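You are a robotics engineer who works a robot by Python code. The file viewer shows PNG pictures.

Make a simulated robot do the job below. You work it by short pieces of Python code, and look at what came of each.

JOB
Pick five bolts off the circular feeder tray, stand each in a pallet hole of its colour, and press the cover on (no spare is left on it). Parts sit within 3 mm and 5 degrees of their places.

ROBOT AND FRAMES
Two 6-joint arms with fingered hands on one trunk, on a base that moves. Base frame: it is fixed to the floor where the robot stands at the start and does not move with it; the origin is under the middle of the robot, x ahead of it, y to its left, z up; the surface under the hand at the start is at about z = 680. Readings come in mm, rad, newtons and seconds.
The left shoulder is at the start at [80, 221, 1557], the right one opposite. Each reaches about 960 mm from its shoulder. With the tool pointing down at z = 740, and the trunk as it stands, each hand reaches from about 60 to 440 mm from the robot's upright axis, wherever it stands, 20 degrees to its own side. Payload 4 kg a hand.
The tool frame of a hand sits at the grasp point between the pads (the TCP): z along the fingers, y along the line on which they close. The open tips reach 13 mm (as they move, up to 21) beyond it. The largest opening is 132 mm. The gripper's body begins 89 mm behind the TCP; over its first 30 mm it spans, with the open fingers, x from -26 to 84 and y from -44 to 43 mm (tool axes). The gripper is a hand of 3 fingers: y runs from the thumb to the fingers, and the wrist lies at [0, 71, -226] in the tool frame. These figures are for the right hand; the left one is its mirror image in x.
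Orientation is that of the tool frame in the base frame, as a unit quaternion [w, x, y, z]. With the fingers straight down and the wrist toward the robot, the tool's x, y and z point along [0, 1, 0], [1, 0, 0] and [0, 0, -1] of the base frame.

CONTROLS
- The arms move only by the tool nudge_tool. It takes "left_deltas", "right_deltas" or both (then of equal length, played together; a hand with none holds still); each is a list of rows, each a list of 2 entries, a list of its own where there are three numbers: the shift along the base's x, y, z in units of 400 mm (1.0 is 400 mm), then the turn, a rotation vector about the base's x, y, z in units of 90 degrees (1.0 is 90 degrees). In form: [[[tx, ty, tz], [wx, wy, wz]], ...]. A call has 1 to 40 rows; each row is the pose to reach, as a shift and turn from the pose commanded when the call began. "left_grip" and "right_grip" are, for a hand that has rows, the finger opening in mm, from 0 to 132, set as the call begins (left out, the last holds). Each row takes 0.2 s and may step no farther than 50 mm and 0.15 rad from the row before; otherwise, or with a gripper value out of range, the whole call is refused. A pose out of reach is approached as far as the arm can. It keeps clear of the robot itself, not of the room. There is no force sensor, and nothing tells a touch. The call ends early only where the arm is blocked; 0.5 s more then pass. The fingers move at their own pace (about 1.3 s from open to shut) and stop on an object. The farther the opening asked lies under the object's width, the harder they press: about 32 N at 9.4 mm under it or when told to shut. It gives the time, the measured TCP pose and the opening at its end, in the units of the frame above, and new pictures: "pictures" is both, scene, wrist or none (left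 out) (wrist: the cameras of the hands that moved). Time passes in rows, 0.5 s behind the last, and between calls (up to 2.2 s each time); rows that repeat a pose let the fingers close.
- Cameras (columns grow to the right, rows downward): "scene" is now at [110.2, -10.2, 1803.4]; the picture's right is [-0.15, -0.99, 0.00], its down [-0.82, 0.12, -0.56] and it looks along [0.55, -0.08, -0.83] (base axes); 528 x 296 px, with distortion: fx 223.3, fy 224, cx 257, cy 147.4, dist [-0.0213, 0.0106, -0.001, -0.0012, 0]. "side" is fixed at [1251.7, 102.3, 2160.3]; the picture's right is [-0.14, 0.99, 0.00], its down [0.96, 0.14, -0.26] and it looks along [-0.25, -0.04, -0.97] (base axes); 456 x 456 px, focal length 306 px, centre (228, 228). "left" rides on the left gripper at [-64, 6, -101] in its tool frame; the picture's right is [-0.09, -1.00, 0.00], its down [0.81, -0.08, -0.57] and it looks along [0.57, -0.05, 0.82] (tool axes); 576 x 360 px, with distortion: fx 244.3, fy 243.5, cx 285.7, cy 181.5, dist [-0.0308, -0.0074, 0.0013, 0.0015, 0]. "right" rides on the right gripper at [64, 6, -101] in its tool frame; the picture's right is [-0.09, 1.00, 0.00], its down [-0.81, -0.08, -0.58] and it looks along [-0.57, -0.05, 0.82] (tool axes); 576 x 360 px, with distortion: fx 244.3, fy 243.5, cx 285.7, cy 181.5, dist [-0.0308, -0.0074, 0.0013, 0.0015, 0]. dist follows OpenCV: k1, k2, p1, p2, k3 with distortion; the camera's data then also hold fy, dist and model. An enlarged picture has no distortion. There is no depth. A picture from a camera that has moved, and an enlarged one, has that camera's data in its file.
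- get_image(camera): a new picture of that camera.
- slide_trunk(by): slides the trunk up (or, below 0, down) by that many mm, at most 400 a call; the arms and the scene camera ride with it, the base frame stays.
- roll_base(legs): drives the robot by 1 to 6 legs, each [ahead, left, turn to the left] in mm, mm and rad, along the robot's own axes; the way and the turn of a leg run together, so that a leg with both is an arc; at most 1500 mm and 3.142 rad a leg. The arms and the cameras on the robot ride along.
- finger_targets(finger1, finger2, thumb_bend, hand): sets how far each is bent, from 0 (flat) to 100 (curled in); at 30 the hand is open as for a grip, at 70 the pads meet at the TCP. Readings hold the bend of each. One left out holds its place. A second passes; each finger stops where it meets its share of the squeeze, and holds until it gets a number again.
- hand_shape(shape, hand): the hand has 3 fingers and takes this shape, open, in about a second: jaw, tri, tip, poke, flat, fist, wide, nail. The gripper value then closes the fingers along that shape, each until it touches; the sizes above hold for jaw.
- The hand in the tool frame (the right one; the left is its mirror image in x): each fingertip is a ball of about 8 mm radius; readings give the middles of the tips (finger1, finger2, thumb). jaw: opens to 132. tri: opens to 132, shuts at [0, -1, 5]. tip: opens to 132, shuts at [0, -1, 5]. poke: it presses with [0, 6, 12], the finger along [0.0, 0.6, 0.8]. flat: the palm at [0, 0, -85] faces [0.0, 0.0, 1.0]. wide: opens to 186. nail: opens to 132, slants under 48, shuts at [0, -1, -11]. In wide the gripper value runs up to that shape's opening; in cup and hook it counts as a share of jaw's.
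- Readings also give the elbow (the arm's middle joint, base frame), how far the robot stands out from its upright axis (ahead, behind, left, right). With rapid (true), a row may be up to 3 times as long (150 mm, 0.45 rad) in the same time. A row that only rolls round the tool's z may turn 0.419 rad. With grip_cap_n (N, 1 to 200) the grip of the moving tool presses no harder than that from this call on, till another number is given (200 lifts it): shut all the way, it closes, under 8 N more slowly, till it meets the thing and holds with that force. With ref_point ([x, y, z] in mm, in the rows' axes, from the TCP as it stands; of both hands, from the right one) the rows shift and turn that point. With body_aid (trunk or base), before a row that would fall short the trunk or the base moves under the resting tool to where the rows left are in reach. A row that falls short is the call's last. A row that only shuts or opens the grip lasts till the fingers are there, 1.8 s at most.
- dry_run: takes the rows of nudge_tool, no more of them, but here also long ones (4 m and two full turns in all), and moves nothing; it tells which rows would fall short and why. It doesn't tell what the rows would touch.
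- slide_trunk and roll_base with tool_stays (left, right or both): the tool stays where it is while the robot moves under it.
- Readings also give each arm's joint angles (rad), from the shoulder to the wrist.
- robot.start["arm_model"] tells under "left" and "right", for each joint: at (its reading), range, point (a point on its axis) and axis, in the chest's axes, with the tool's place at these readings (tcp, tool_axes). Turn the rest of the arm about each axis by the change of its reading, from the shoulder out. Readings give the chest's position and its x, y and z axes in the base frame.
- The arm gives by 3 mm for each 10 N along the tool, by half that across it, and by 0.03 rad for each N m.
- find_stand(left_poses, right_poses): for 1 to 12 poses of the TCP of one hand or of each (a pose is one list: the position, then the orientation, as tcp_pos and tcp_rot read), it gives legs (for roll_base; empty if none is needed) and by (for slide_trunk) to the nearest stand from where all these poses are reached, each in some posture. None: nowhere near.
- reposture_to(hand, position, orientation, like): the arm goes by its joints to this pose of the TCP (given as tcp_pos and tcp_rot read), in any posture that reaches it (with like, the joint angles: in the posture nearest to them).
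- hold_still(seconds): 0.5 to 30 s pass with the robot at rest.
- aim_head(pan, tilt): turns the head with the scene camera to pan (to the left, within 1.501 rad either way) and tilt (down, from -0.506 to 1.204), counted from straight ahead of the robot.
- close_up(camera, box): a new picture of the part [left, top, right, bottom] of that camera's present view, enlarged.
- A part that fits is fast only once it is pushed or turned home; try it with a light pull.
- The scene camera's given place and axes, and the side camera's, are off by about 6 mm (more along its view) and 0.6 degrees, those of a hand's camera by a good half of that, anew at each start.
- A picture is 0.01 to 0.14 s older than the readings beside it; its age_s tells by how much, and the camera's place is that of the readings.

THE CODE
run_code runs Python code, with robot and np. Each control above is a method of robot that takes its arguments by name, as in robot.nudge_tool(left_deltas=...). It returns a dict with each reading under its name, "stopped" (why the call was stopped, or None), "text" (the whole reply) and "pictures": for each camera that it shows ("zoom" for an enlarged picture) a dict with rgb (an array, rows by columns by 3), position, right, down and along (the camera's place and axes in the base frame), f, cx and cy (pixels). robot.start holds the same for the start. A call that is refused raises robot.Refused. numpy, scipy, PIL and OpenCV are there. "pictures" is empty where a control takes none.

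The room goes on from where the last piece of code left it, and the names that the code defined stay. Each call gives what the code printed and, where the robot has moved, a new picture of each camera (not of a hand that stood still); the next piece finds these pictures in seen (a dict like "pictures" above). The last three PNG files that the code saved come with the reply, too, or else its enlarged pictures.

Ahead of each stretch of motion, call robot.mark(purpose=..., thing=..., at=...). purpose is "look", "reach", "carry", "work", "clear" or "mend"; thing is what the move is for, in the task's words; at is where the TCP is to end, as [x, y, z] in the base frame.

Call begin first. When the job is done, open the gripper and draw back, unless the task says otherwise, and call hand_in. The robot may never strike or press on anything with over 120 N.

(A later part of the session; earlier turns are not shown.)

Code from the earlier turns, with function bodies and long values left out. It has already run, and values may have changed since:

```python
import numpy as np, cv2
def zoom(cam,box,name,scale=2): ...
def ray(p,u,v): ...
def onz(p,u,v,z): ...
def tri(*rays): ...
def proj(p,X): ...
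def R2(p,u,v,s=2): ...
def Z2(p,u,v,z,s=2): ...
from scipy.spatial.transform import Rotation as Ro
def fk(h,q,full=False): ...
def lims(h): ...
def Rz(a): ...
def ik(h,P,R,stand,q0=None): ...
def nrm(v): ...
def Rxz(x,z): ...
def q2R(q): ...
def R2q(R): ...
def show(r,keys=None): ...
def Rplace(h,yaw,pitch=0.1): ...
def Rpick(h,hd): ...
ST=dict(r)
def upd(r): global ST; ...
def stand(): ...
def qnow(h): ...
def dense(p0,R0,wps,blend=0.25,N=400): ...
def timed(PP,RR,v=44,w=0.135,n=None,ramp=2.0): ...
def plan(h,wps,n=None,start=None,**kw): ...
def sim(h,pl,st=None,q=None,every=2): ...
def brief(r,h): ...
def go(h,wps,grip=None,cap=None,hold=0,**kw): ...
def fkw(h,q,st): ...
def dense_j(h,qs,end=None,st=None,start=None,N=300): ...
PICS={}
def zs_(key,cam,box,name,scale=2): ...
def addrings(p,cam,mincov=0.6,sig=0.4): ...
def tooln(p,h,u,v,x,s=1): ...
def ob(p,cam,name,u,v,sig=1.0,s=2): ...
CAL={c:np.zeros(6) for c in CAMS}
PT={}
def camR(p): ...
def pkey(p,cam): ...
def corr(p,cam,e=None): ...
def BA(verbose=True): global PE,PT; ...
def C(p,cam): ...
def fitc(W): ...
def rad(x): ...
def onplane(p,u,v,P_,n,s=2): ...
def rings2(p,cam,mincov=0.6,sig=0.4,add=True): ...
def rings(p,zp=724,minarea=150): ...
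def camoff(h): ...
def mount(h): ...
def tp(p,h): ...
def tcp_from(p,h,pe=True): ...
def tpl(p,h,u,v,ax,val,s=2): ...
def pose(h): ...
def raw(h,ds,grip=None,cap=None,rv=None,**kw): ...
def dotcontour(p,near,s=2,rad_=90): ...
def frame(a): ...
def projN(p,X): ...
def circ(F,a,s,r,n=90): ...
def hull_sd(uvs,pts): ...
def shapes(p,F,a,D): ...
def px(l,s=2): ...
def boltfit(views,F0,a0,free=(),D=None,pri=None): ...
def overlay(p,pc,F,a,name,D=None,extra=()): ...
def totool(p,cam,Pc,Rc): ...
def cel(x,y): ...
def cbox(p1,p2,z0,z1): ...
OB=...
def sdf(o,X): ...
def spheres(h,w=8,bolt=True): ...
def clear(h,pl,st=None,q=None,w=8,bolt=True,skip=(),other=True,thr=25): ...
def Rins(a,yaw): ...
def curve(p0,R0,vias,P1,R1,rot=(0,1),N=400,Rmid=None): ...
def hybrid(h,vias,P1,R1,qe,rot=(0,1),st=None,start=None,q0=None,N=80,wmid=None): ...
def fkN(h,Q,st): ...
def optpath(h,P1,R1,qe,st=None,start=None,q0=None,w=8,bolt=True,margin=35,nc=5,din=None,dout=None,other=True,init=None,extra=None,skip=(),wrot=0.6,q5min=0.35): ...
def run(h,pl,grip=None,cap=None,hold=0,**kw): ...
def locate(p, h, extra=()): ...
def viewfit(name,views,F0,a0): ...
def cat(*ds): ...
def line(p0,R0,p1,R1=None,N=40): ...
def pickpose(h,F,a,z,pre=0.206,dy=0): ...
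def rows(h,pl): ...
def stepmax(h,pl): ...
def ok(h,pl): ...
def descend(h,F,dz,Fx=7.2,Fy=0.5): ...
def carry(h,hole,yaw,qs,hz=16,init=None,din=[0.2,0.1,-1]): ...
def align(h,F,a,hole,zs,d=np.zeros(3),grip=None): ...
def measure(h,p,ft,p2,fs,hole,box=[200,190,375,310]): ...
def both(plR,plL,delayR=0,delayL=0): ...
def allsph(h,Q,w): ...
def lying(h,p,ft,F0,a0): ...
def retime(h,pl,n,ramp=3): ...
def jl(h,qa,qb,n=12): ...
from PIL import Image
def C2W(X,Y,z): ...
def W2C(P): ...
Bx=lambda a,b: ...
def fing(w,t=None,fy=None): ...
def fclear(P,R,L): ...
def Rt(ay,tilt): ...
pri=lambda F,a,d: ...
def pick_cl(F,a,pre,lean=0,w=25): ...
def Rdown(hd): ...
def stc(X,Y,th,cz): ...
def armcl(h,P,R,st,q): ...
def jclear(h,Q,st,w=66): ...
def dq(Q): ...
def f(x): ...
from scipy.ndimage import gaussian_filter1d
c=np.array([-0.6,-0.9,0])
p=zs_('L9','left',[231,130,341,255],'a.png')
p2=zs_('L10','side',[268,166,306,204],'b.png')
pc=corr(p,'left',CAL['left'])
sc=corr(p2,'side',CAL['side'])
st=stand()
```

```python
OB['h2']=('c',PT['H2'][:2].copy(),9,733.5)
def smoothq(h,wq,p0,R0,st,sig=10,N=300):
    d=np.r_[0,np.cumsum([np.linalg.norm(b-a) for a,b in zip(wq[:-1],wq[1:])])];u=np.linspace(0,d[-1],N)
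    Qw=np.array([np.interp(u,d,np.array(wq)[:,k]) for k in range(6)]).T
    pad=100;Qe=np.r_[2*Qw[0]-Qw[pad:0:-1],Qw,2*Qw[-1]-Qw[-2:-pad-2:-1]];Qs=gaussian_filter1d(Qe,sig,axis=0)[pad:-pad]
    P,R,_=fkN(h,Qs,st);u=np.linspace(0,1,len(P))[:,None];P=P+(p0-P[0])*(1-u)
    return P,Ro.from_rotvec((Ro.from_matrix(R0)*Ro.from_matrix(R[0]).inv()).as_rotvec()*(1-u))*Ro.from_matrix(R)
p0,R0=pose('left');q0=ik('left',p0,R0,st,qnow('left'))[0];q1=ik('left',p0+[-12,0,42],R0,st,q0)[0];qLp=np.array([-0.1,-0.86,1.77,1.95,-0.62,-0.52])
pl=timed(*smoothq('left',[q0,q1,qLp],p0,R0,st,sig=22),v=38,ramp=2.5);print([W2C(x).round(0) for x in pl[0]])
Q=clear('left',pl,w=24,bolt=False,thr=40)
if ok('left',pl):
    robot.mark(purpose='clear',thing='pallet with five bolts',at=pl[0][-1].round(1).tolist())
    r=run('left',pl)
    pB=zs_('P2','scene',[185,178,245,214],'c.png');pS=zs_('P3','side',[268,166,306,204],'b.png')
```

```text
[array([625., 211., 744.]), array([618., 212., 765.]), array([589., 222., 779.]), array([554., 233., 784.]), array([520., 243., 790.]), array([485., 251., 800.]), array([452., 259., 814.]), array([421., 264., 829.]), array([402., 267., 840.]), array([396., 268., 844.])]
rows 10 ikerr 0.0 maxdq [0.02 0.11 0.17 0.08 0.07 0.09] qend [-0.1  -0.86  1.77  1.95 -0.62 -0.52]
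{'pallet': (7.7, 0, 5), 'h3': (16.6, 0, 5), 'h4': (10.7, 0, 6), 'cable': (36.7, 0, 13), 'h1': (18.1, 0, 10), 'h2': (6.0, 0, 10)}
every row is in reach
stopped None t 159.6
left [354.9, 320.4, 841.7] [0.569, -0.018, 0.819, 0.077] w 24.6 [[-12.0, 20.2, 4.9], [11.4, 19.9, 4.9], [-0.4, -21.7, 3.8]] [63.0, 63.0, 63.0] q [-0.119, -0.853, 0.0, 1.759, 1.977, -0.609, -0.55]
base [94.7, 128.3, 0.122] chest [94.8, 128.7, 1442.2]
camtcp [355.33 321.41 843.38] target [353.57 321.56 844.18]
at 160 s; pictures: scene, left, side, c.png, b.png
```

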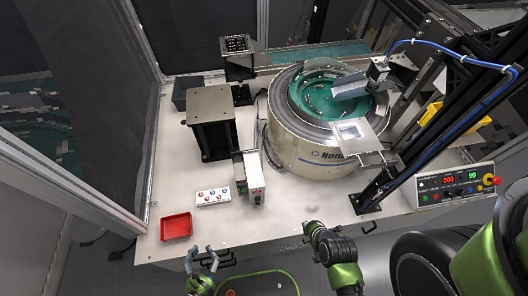

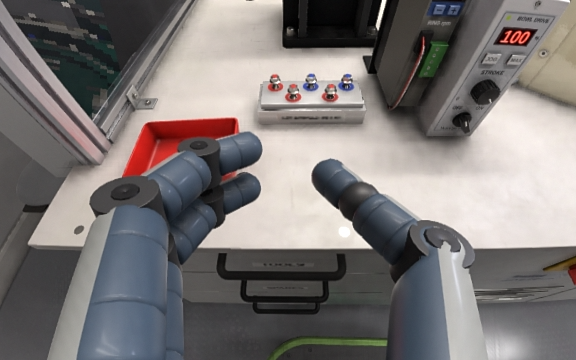

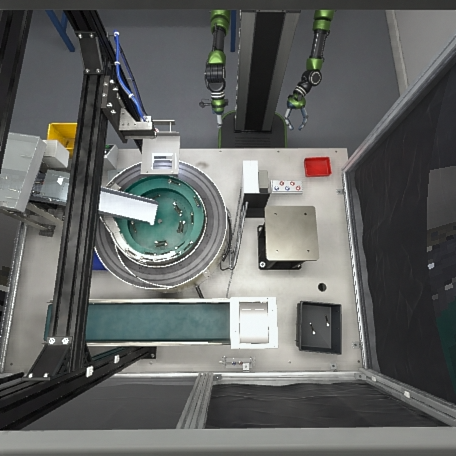

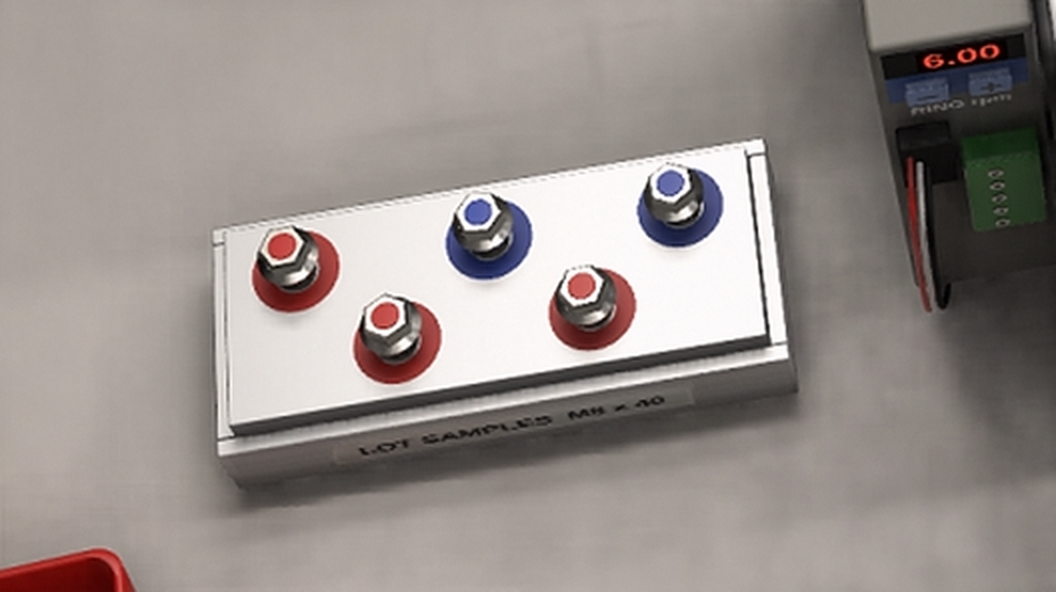

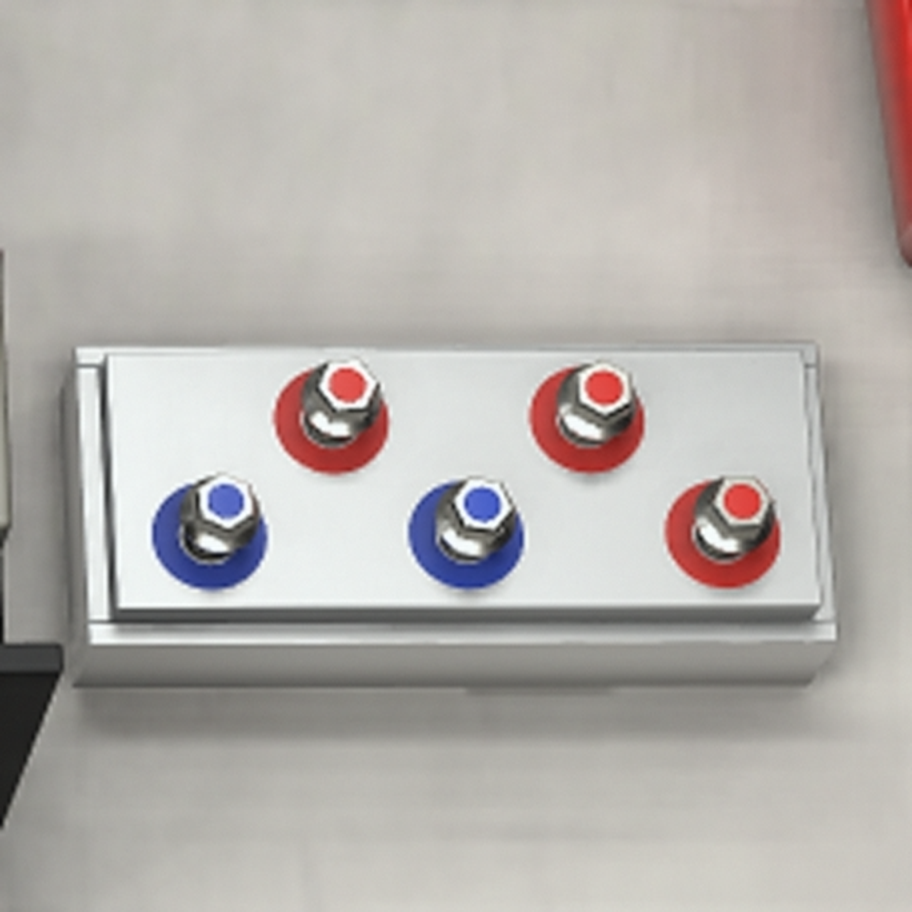

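```python
pA=zs_('P4','left',[248,58,376,138],'a.png')
```

```text
at 160 s; pictures: a.png
```

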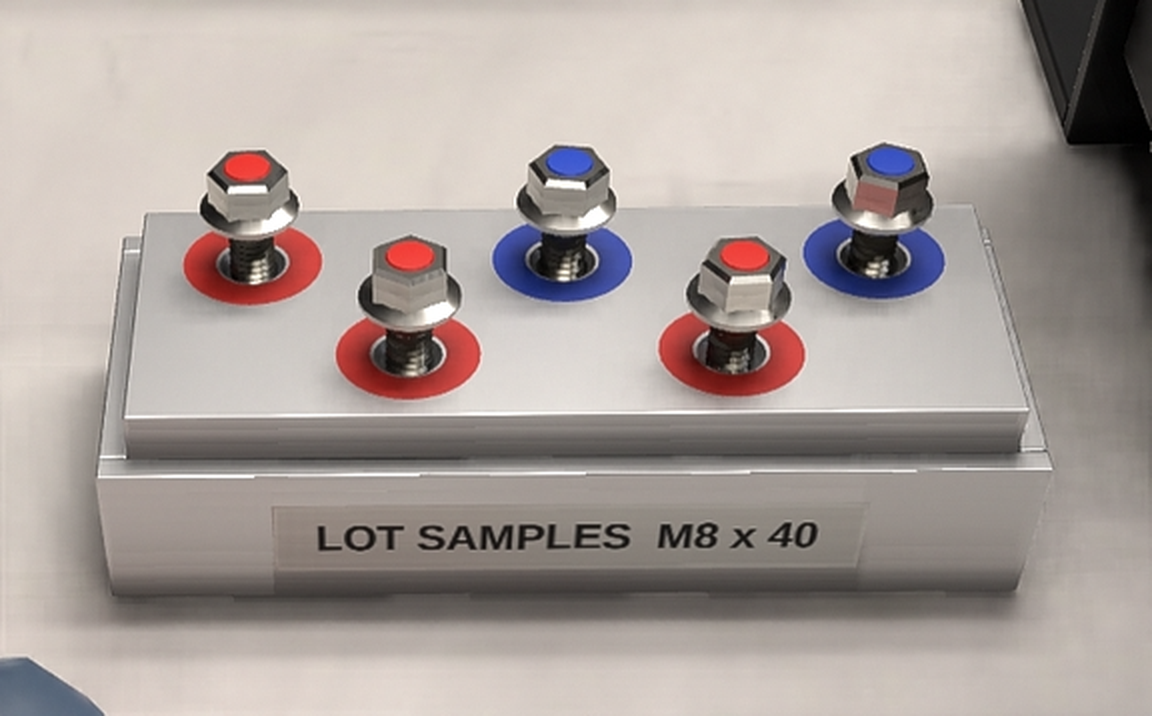

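```python
A_=corr(PICS['P4'],'left',CAL['left']);B_=corr(PICS['P3'],'side',CAL['side']);C_=corr(PICS['P2'],'scene',CAL['scene'])
pts=dict(top_nl=[(A_,124,417),(B_,799,353),(C_,232,426)],top_nr=[(A_,1028,410),(B_,107,355),(C_,767,335)],top_fl=[(A_,146,213),(B_,820,604),(C_,225,232)],top_fr=[(A_,974,205),(B_,116,608),(C_,746,149)],
 led_nl=[(A_,97,476),(B_,817,343),(C_,218,458)],led_nr=[(A_,1052,469),(B_,77,348),(C_,788,359)],led_fl=[(A_,124,238),(B_,837,638),(C_,212,231)],led_fr=[(B_,89,643),(C_,763,139)],
 bot_nl=[(A_,112,596),(C_,241,488)],bot_nr=[(A_,1017,589),(C_,797,390)],
 r1=[(A_,874,257),(B_,209,536),(C_,680,207)],r2=[(A_,732,354),(B_,331,418),(C_,592,310)],r3=[(A_,563,260),(B_,466,535),(C_,489,239)],r4=[(A_,408,356),(B_,587,419),(C_,397,342)],r5=[(A_,253,263),(B_,723,534),(C_,295,271)])
PC={}
for k,v in pts.items():
    X,e=tri(*[R2(*x) for x in v]);PC[k]=X;print(k,W2C(X),e)
print({k:W2C(v) for k,v in PT.items() if k[0]=='H'})
```

```text
top_nl [620.6  307.82 713.31] [0.57, 0.29, 0.65]
top_nr [620.24 161.   713.43] [0.55, 0.36, 0.77]
top_fl [677.7  308.02 713.74] [0.28, 0.21, 0.41]
top_fr [677.22 160.65 713.33] [0.84, 0.54, 1.06]
led_nl [615.16 313.28 705.99] [0.46, 0.5, 0.59]
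led_nr [615.26 156.18 705.72] [0.45, 0.31, 0.6]
led_fl [682.29 313.2  705.93] [0.22, 0.17, 0.3]
led_fr [682.26 155.9  704.86] [0.09, 0.09]
bot_nl [614.93 312.89 680.73] [0.29, 0.29]
bot_nr [614.88 156.15 681.19] [0.13, 0.13]
r1 [661.81 180.68 714.11] [0.28, 0.22, 0.38]
r2 [635.4  207.69 714.08] [0.12, 0.1, 0.17]
r3 [661.9  234.56 714.1 ] [0.27, 0.23, 0.35]
r4 [635.88 261.67 713.93] [0.14, 0.12, 0.13]
r5 [662.05 288.61 714.1 ] [0.27, 0.18, 0.27]
{'H1': array([661.86, 180.67, 714.15]), 'H2': array([635.96, 207.67, 714.14]), 'H3': array([661.97, 234.57, 714.15]), 'H4': array([636.07, 261.56, 714.15]), 'H5': array([662.05, 288.51, 714.15])}
at 160 s; pictures: none, as the robot has not moved
```

```python
def leg_to(X,Y,th=None):
    x,y,t,_=stand();d=C2W(X,Y,0)-np.array([x,y,0]);dt=0 if th is None else th-t;l=Rz(t+dt/2).T@d
    return [float(l[0]),float(l[1]),float(dt)]
print(W2C([*stand()[:2],0]),leg_to(98,-345),ST['stands out'])
robot.mark(purpose='reach',thing='cover',at=[658,-503,728])
r=upd(robot.roll_base(legs=[leg_to(98,-345)]));brief(r,'right');print(W2C([*stand()[:2],0]))
ps=robot.get_image(camera='scene')['pictures']['scene'];Image.fromarray(ps['rgb']).resize((1056,592),Image.LANCZOS).save('s.png')
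pr=robot.get_image(camera='right')['pictures']['right'];Image.fromarray(pr['rgb']).resize((1152,720),Image.LANCZOS).save('r.png');PICS['C0']=pr;PICS['C0s']=ps
print(proj(ps,[658,-503,716]),proj(pr,[658,-503,716]))
```

```text
[112.02 113.49   0.  ] [-4.387057005312459, -458.68769546176816, 0.0] [315.0, 290.0, 307.0, 308.0]
stopped None t 162.7
right [418.7, -529.3, 841.7] [0.027, 0.815, -0.579, 0.008] w 66.0 [[11.9, 41.6, 4.9], [-12.3, 41.6, 6.3], [0.3, -41.8, 3.3]] [50.0, 50.0, 50.0] q [0.061, -0.785, 0.0, 2.227, 0.183, -0.796, 2.779]
base [151.7, -341.9, 0.134] chest [149.8, -338.7, 1443.2]
[ 101.43 -360.03    0.  ]
[291.79 193.93] [15.92 75.9 ]
at 163 s; pictures: scene, right, left, side, s.png, r.png
```

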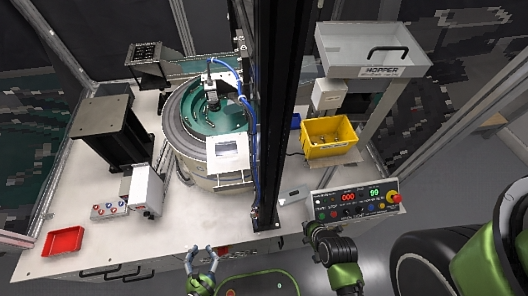

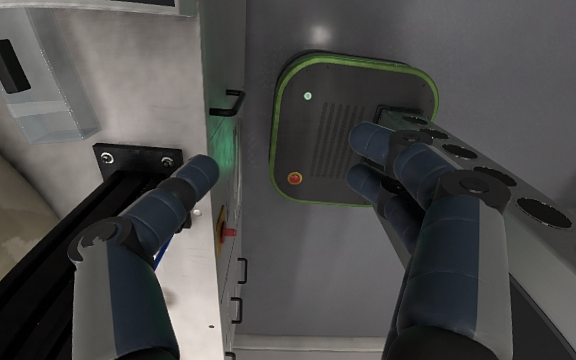

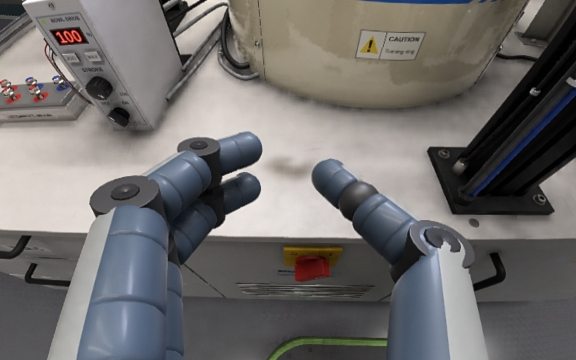

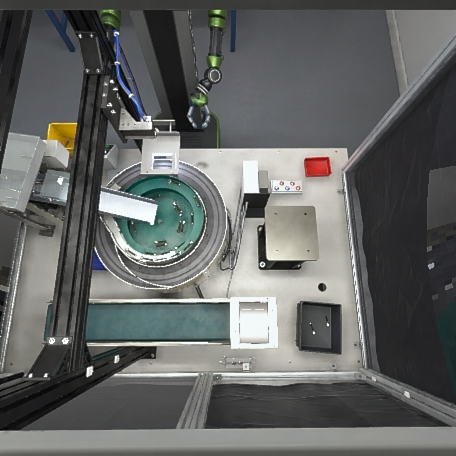

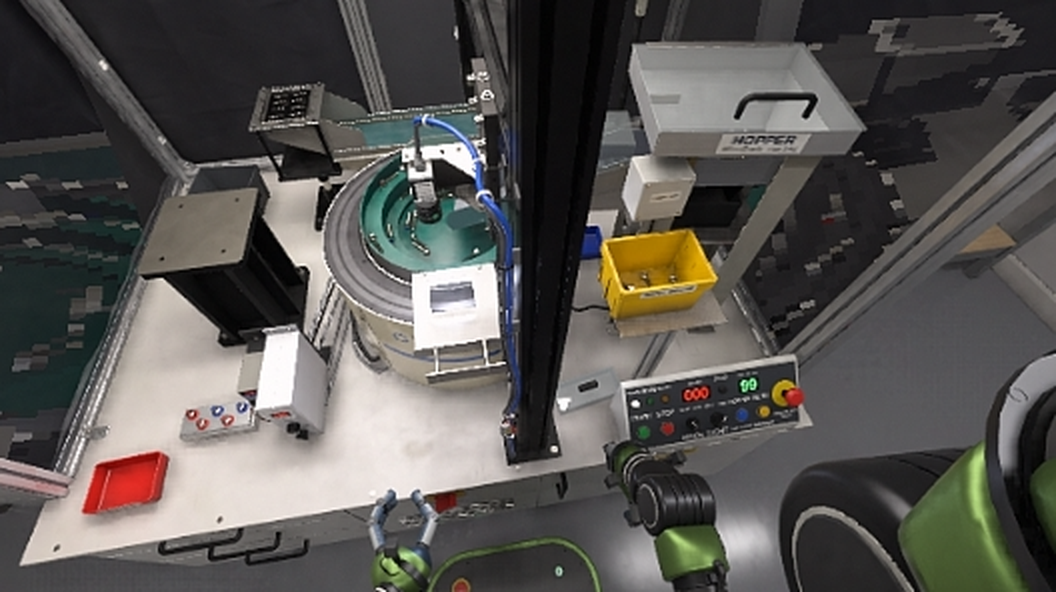

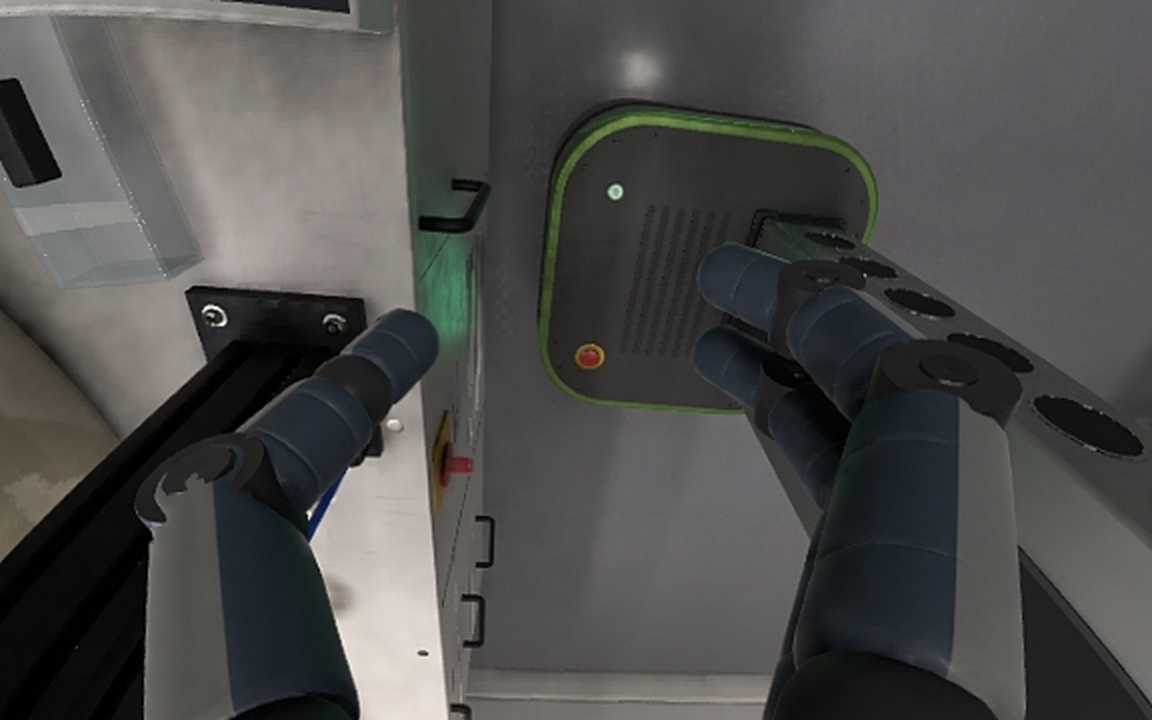

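```python
c1=zs_('C1','scene',[240,150,380,240],'c.png');c2=zs_('C2','right',[0,0,208,180],'a.png');c3=zs_('C3','side',[20,100,130,210],'b.png')
```

```text
at 163 s; pictures: c.png, a.png, b.png
```

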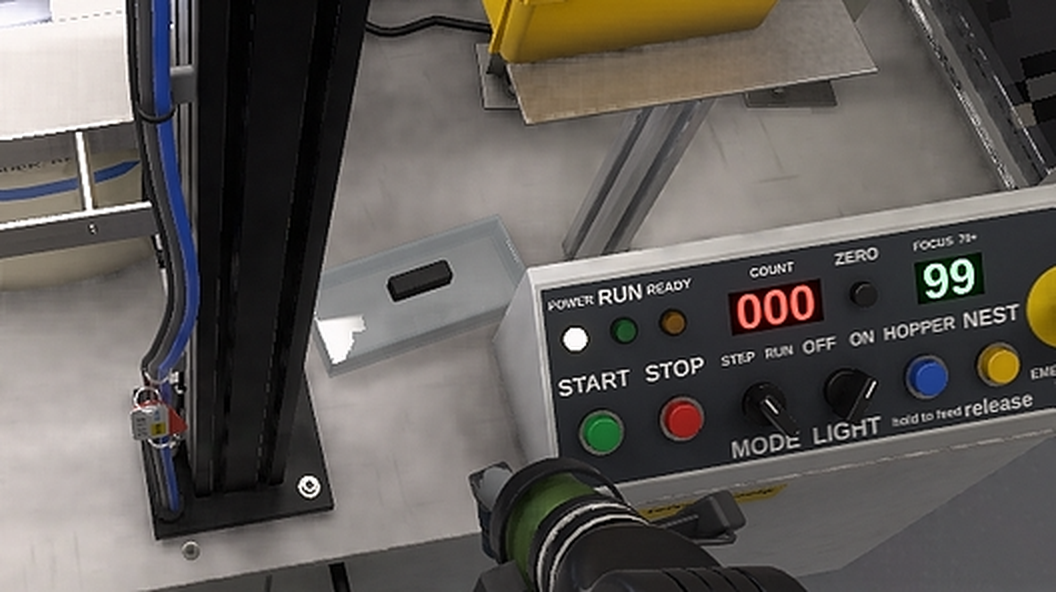

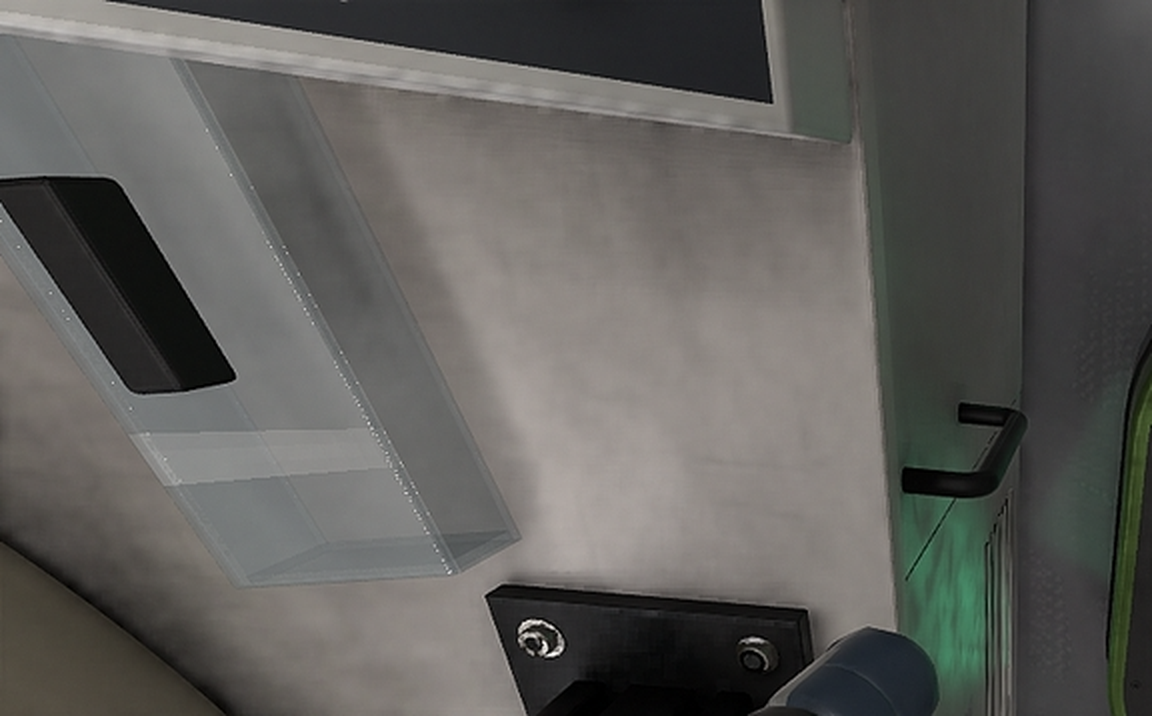

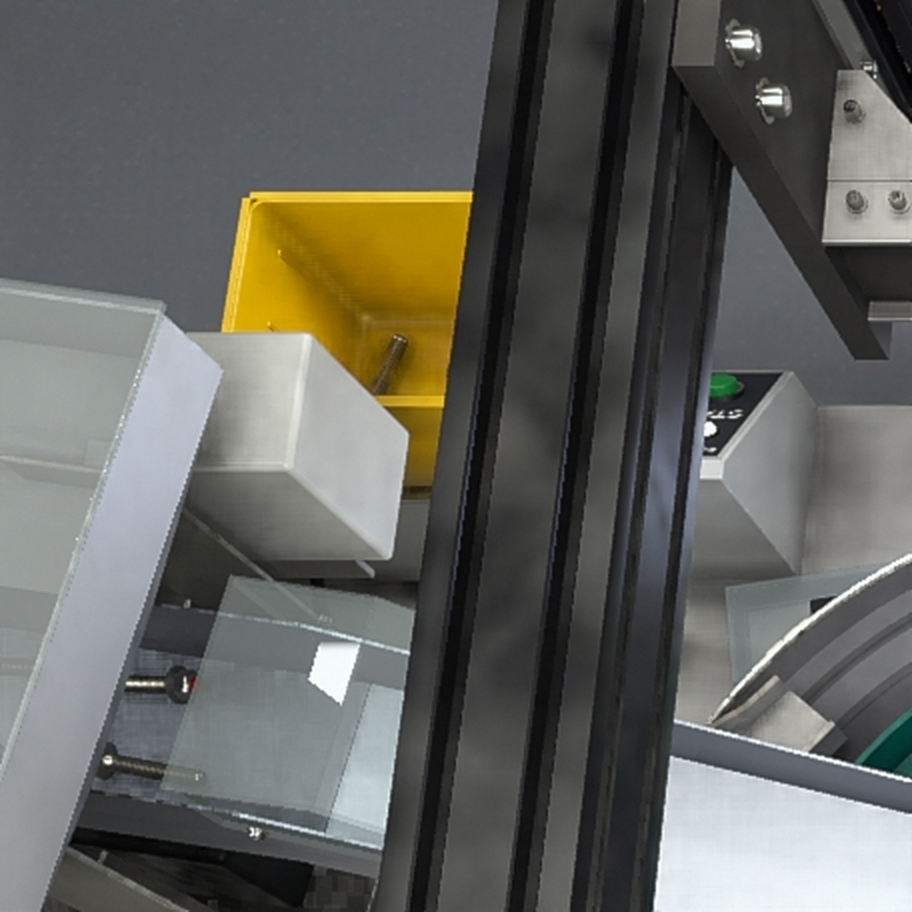

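```python
S1=corr(c1,'scene',CAL['scene']);H1_=corr(c2,'right',CAL['right']);D1=corr(c3,'side',CAL['side']);S0=corr(PICS['C0s'],'scene',CAL['scene']);H0=corr(PICS['C0'],'right',CAL['right'])
pts=dict(bin_nr=[(D1,250,193),(S0,718,278)],pan_tb=[(D1,722,478),(S1,528,267)],pan_tf=[(D1,718,458),(S1,530,283)],pan_bb=[(D1,802,575),(S1,495,340)],pan_bf=[(D1,817,407),(H1_,851,143)],pan_sf=[(D1,793,372),(H1_,790,135)],
 plate_f=[(H1_,808,611),(S1,331,508)],scr=[(H1_,757,656),(S1,309,486)],cov_nl_b=[(H1_,521,538),(S1,330,377)],cov_nl_t=[(H1_,455,574),(S1,331,365)],cov_nr_t=[(D1,726,588),(S1,528,270)],
 kn_nl=[(H1_,180,391),(S1,395,295)],kn_fl=[(H1_,135,392),(S1,388,280)],kn_nr=[(H1_,47,180),(S1,453,277)],kn_nlb=[(H1_,236,378),(S1,394,301)])
for k,v in pts.items():
    X,e=tri(*[R2(*x) for x in v]);PC[k]=X;print(k,W2C(X),e)
for z in(950,1000,1030,1060):print(z,'shelf',W2C(Z2(S1,528,124,z)),W2C(Z2(S1,876,70,z)),'bin bottom nl',W2C(Z2(S1,505,62,z)),W2C(Z2(S1,762,25,z)))
zb=PC['bin_nr'][2];print('bin top',W2C(Z2(S0,625,290,zb)),W2C(Z2(S0,603,241,zb)),W2C(Z2(S0,692,229,zb)))
print('leg foot',W2C(Z2(S1,563,250,680)),W2C(Z2(S1,570,258,680)),W2C(Z2(S1,628,250,680)))
print('post foot',W2C(Z2(S1,285,482,692)),W2C(Z2(S1,197,492,692)),W2C(Z2(H0,240,342,692)),W2C(Z2(H0,330,348,692)))
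print('cover',[W2C(Z2(H1_,u,v,715)) for u,v in[(455,574),(239,587),(172,58),(0,250)]],[W2C(Z2(S1,u,v,715)) for u,v in[(499,216),(323,271),(331,365)]])
print('knob',[W2C(Z2(H1_,u,v,735)) for u,v in[(180,391),(135,392),(47,180)]],[W2C(Z2(S1,u,v,735)) for u,v in[(395,295),(388,280),(453,277),(446,261)]])
```

```text
bin_nr [ 560.4  -743.75 1126.98] [0.62, 0.62]
pan_tb [ 541.12 -645.41  816.35] [0.15, 0.15]
pan_tf [ 530.05 -645.04  819.31] [2.58, 2.58]
pan_bb [ 540.84 -644.93  688.9 ] [1.4, 1.4]
pan_bf [ 420.43 -646.52  683.05] [0.32, 0.32]
pan_sf [ 420.66 -646.3   726.84] [0.03, 0.03]
plate_f [ 451.02 -508.73  674.9 ] [0.52, 0.52]
scr [ 465.03 -495.96  687.08] [0.06, 0.06]
cov_nl_b [ 538.37 -527.84  677.83] [0.14, 0.14]
cov_nl_t [ 538.03 -526.71  707.3 ] [1.61, 1.61]
cov_nr_t [ 570.93 -671.15  733.58] [0.32, 0.32]
kn_nl [ 572.31 -578.38  725.83] [1.17, 1.17]
kn_fl [ 584.36 -576.65  724.53] [1.21, 1.21]
kn_nr [ 577.76 -620.98  726.61] [0.85, 0.85]
kn_nlb [ 573.31 -579.18  710.66] [0.35, 0.35]
950 shelf [ 573.18 -628.84  950.  ] [ 573.4  -837.92  950.  ] bin bottom nl [ 615.06 -627.93  950.  ] [ 614.01 -785.04  950.  ]
1000 shelf [ 548.17 -611.23 1000.  ] [ 548.38 -805.95 1000.  ] bin bottom nl [ 587.17 -610.38 1000.  ] [ 586.2  -756.71 1000.  ]
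1030 shelf [ 533.17 -600.66 1030.  ] [ 533.37 -786.78 1030.  ] bin bottom nl [ 570.45 -599.85 1030.  ] [ 569.51 -739.71 1030.  ]
1060 shelf [ 518.16 -590.09 1060.  ] [ 518.35 -767.6  1060.  ] bin bottom nl [ 553.72 -589.32 1060.  ] [ 552.82 -722.71 1060.  ]
bin top [ 563.49 -596.34 1126.98] [ 663.39 -590.46 1126.98] [ 663.58 -744.17 1126.98]
leg foot [ 602.21 -717.8   680.  ] [ 595.27 -720.88  680.  ] [ 594.17 -764.86  680.  ]
post foot [ 468.91 -480.18  692.  ] [ 472.28 -421.42  692.  ] [ 521.64 -482.36  692.  ] [ 468.27 -482.85  692.  ]
cover [array([ 533.4 , -531.11,  715.  ]), array([ 595.41, -521.19,  715.  ]), array([ 552.32, -646.35,  715.  ]), array([ 609.61, -604.71,  715.  ])] [array([ 621.56, -668.53,  715.  ]), array([ 601.53, -534.19,  715.  ]), array([ 534.04, -524.51,  715.  ])]
knob [array([ 563.88, -581.81,  735.  ]), array([ 574.11, -580.56,  735.  ]), array([ 569.51, -622.48,  735.  ])] [array([ 567.98, -575.45,  735.  ]), array([ 579.4 , -573.41,  735.  ]), array([ 574.02, -618.02,  735.  ]), array([ 586.27, -616.43,  735.  ])]
at 163 s; pictures: none, as the robot has not moved
```

```python
for k in('post','panel','leg'):OB.pop(k,None)
OB.update(post=Bx([465,-486,680],[526,-388,2100]),pplate=Bx([449,-511,680],[542,-395,696]),
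 pan1=Bx([418,-1000,680],[450,-643,755]),pan2=Bx([450,-1000,680],[480,-643,780]),pan3=Bx([480,-1000,680],[510,-643,805]),pan4=Bx([510,-1000,680],[543,-643,823]),
 btn1=Bx([410,-1000,680],[465,-658,790]),btn2=Bx([465,-1000,680],[515,-658,825]),
 shelf=Bx([528,-800,1020],[680,-596,1035]),ybin=Bx([558,-746,1030],[665,-588,1130]),leg=Bx([590,-770,680],[640,-714,1030]))
st=stand();hdC=0.143+np.radians(9)+np.pi
Rg=Rdown(hdC);Pg=C2W(580,-598,722)
def pitch(R,deg): return R@Ro.from_rotvec([np.radians(deg),0,0]).as_matrix()
print(pitch(Rg,10)[:,2],qnow('right'))
for nm,P_,R_ in[('grasp',Pg,Rg),('hover',Pg+C2W(-4,4,27),pitch(Rg,8)),('hover2',Pg+C2W(-8,8,32),pitch(Rg,12))]:
    q,e,pts=ik('right',P_,R_,st,[0.1,-0.09,1.44,0.25,-0.68,2.76]);print(nm,q,e,W2C(pts[4]),W2C(pts[2]),'thumb',W2C(P_+R_@[0,-29,4]))
    clear('right',(np.array([P_]),Ro.from_matrix([R_])),q=q,w=40,bolt=False,thr=50)
```

```text
[ 0.17  0.05 -0.98] [ 0.06 -0.79  2.23  0.18 -0.8   2.78]
grasp [ 0.08 -0.08  1.4   0.25 -0.66  2.75] 4.265221711856232e-13 [ 510.16 -609.02  947.61] [ 188.48 -581.22 1066.77] thumb [ 608.64 -593.46  718.  ]
rows 1 ikerr 0.0 maxdq 0 qend [ 0.08 -0.08  1.4   0.25 -0.66  2.75]
{'table': (28.0, 0, 0), 'pan2': (43.8, 0, 3), 'pan3': (19.7, 0, 3), 'pan4': (12.1, 0, 3), 'btn2': (30.1, 0, 3), 'shelf': (19.2, 0, 20), 'ybin': (40.1, 0, 20), 'leg': (31.2, 0, 21)}
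hover [ 0.09 -0.18  1.55  0.35 -0.58  2.67] 3.392590410533949e-13 [ 475.82 -609.82  962.57] [ 149.75 -577.47 1067.81] thumb [ 604.91 -589.42  749.07]
rows 1 ikerr 0.0 maxdq 0 qend [ 0.09 -0.18  1.55  0.35 -0.58  2.67]
{'pan2': (37.3, 0, 3), 'pan3': (17.3, 0, 3), 'pan4': (15.2, 0, 3), 'btn2': (30.6, 0, 3), 'shelf': (22.6, 0, 20), 'leg': (38.0, 0, 21)}
hover2 [ 0.09 -0.23  1.58  0.43 -0.5   2.6 ] 1.0658667100549124e-12 [ 457.35 -608.12  959.98] [ 132.71 -575.76 1069.55] thumb [ 600.84 -585.43  756.12]
rows 1 ikerr 0.0 maxdq 0 qend [ 0.09 -0.23  1.58  0.43 -0.5   2.6 ]
{'pan2': (34.7, 0, 3), 'pan3': (19.1, 0, 3), 'pan4': (18.2, 0, 21), 'btn2': (32.6, 0, 21), 'shelf': (37.8, 0, 20), 'leg': (46.0, 0, 21)}
at 163 s; pictures: none, as the robot has not moved
```

```python
OB['cover']=Bx([535,-680,680],[625,-515,713]);OB['knob']=Bx([570,-620,700],[590,-576,731])
Ph=Pg+C2W(-6,7,31);Rh=pitch(Rg,10)
pl=timed(*optpath('right',Ph,Rh,[0.09,-0.2,1.56,0.4,-0.55,2.64],w=40,bolt=False,margin=38,din=[0.8,-0.1,-0.6]),v=34,ramp=2.5);print([W2C(x).round(0) for x in pl[0]])
Q=clear('right',pl,w=40,bolt=False,thr=60);print(Q);ok('right',pl)
```

```text
[array([ 345., -584.,  839.]), array([ 362., -582.,  835.]), array([ 391., -579.,  827.]), array([ 420., -576.,  821.]), array([ 450., -573.,  813.]), array([ 480., -570.,  805.]), array([ 510., -568.,  799.]), array([ 536., -571.,  786.]), array([ 558., -580.,  768.]), array([ 570., -588.,  757.]), array([ 574., -591.,  753.])]
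rows 11 ikerr 0.0 maxdq [0.03 0.07 0.11 0.03 0.06 0.06] qend [ 0.09 -0.21  1.57  0.38 -0.54  2.65]
{'table': (54.2, 10, 0), 'post': (37.8, 6, 18), 'pan2': (36.2, 9, 3), 'pan3': (18.9, 10, 3), 'pan4': (17.9, 10, 3), 'btn1': (54.9, 8, 3), 'btn2': (33.0, 10, 3), 'shelf': (28.9, 10, 20), 'ybin': (58.5, 10, 20), 'leg': (42.8, 10, 21), 'cover': (22.2, 10, 0), 'knob': (15.9, 10, 0)}
[[ 0.05 -0.78  2.21  0.18 -0.78  2.79]
 [ 0.05 -0.74  2.18  0.19 -0.77  2.79]
 [ 0.05 -0.67  2.13  0.22 -0.74  2.78]
 [ 0.05 -0.61  2.07  0.24 -0.71  2.78]
 [ 0.05 -0.54  2.01  0.26 -0.68  2.78]
 [ 0.05 -0.47  1.93  0.3  -0.65  2.77]
 [ 0.03 -0.42  1.87  0.3  -0.59  2.78]
 [ 0.03 -0.35  1.77  0.31 -0.54  2.76]
 [ 0.06 -0.27  1.67  0.34 -0.54  2.71]
 [ 0.08 -0.22  1.6   0.37 -0.54  2.66]
 [ 0.09 -0.21  1.57  0.38 -0.54  2.65]]
every row is in reach
at 163 s; pictures: scene, side
```

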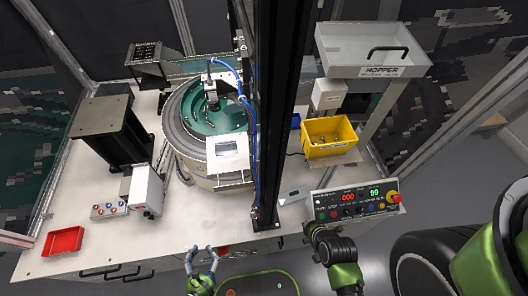

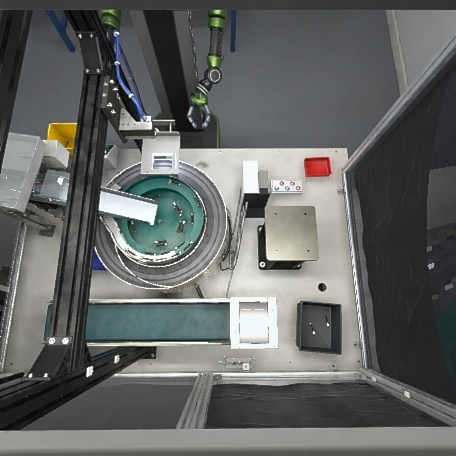

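```python
r=run('right',pl,grip=36)
c1=zs_('C4','scene',[255,160,345,220],'c.png');c2=zs_('C5','right',[128,40,448,300],'a.png')
pr=robot.get_image(camera='right')['pictures']['right'];Image.fromarray(pr['rgb']).resize((1152,720),Image.LANCZOS).save('r.png');PICS['C6']=pr
```

```text
stopped None t 166.1
right [653.5, -504.2, 751.3] [-0.072, 0.802, -0.591, 0.049] w 37.2 [[11.1, 26.7, 4.9], [-12.0, 25.7, 5.3], [0.0, -27.5, 4.4]] [59.0, 59.0, 59.0] q [0.094, -0.204, 0.0, 1.573, 0.398, -0.548, 2.632]
base [151.8, -342.1, 0.134] chest [152.0, -341.0, 1443.1]
camtcp [ 652.52 -504.87  751.13] target [ 652.37 -503.17  753.  ]
at 166 s; pictures: scene, right, side, c.png, a.png, r.png
```

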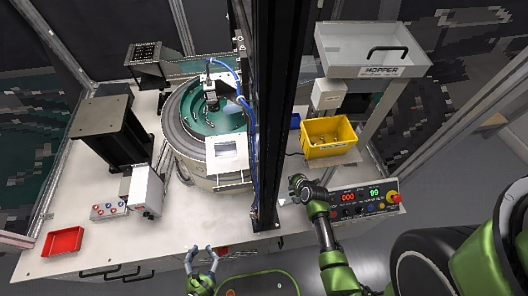

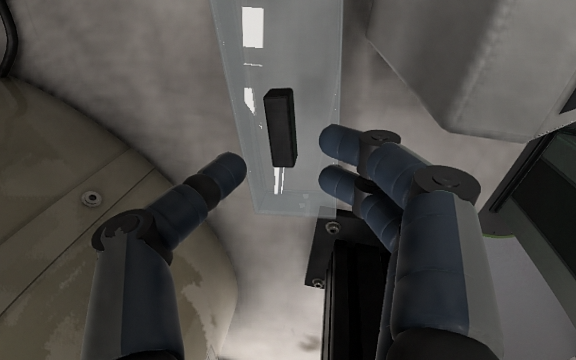

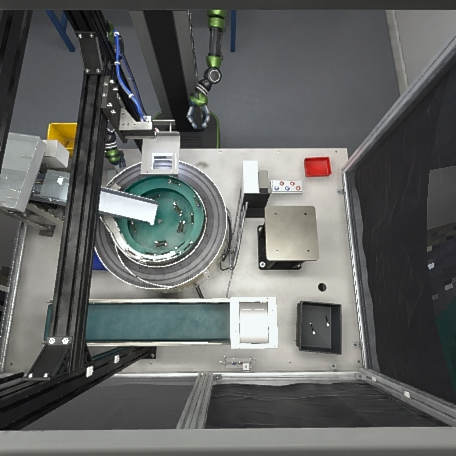

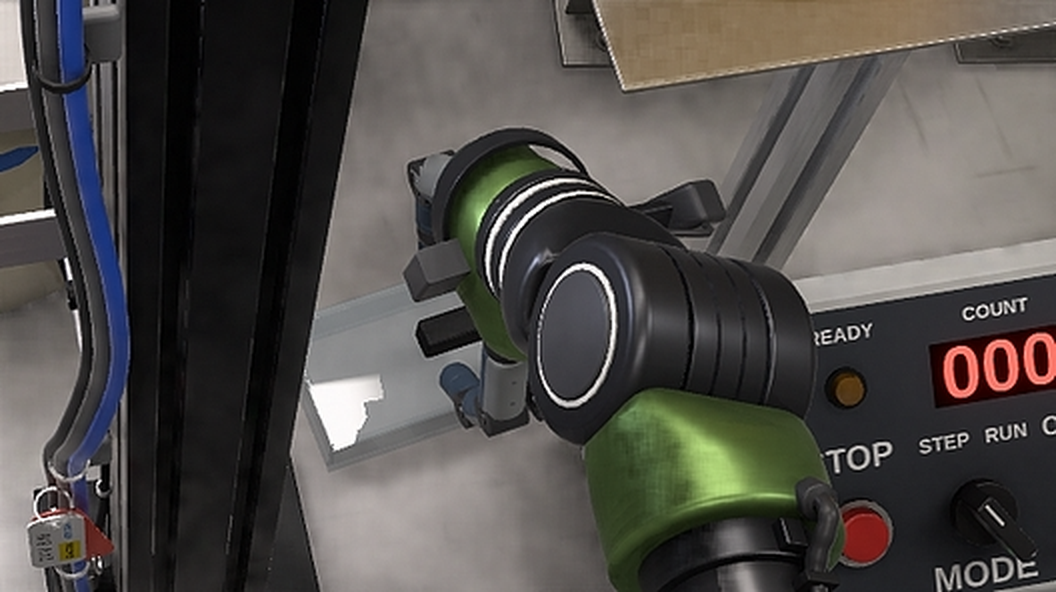

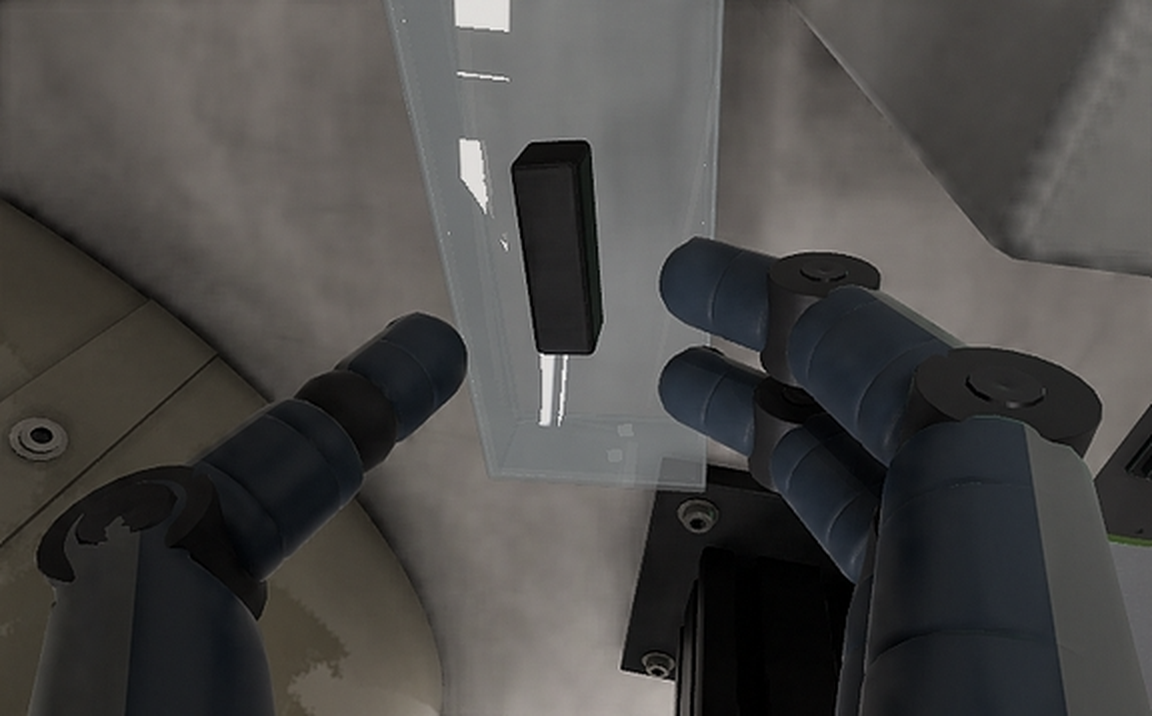

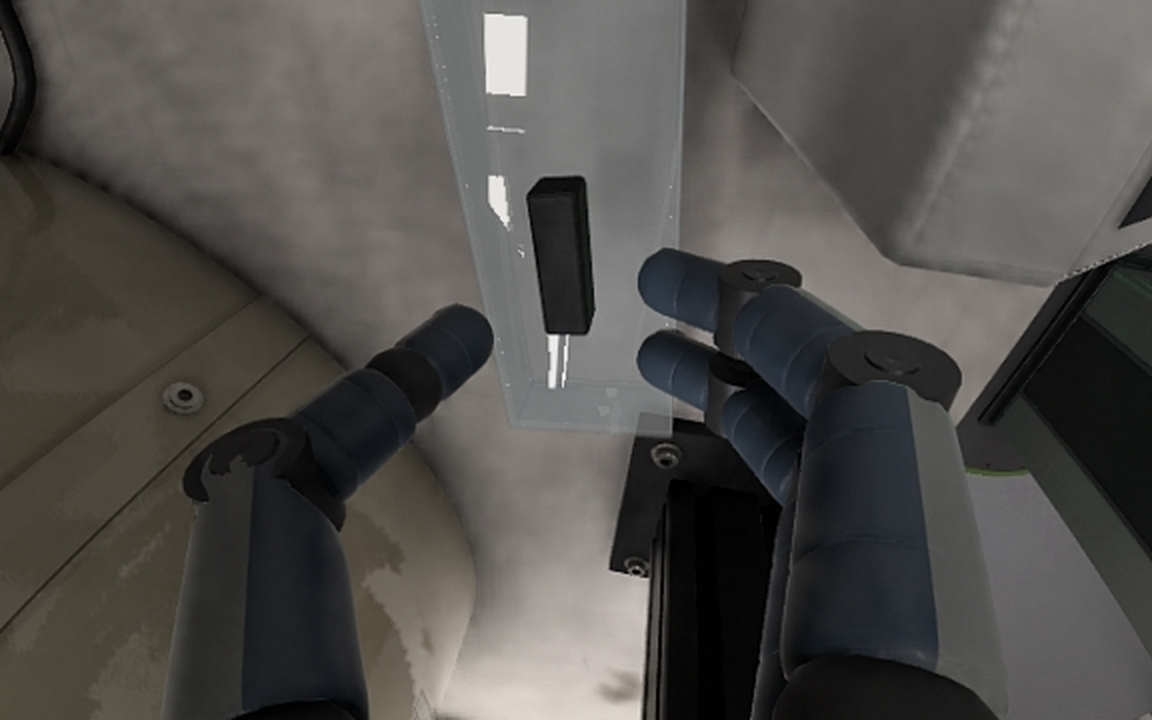

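```python
def enh(key,name,lo=None,hi=None,scale=2):
    im=PICS[key]['rgb'].astype(float);lo=np.percentile(im,1) if lo is None else lo;hi=np.percentile(im,97) if hi is None else hi
    im=np.clip((im-lo)/(hi-lo),0,1)*255;I=Image.fromarray(im.astype(np.uint8));I.resize((I.width*scale,I.height*scale),Image.LANCZOS).save(name)
c3=zs_('C7','right',[208,80,360,175],'a.png');enh('C7','a.png',0,130)
c4=zs_('C8','right',[228,150,356,230],'b.png');enh('C8','b.png',40,150)
c5=zs_('C9','right',[190,0,366,110],'c.png');enh('C9','c.png',40,150)
```

```text
at 166 s; pictures: a.png, b.png, c.png
```

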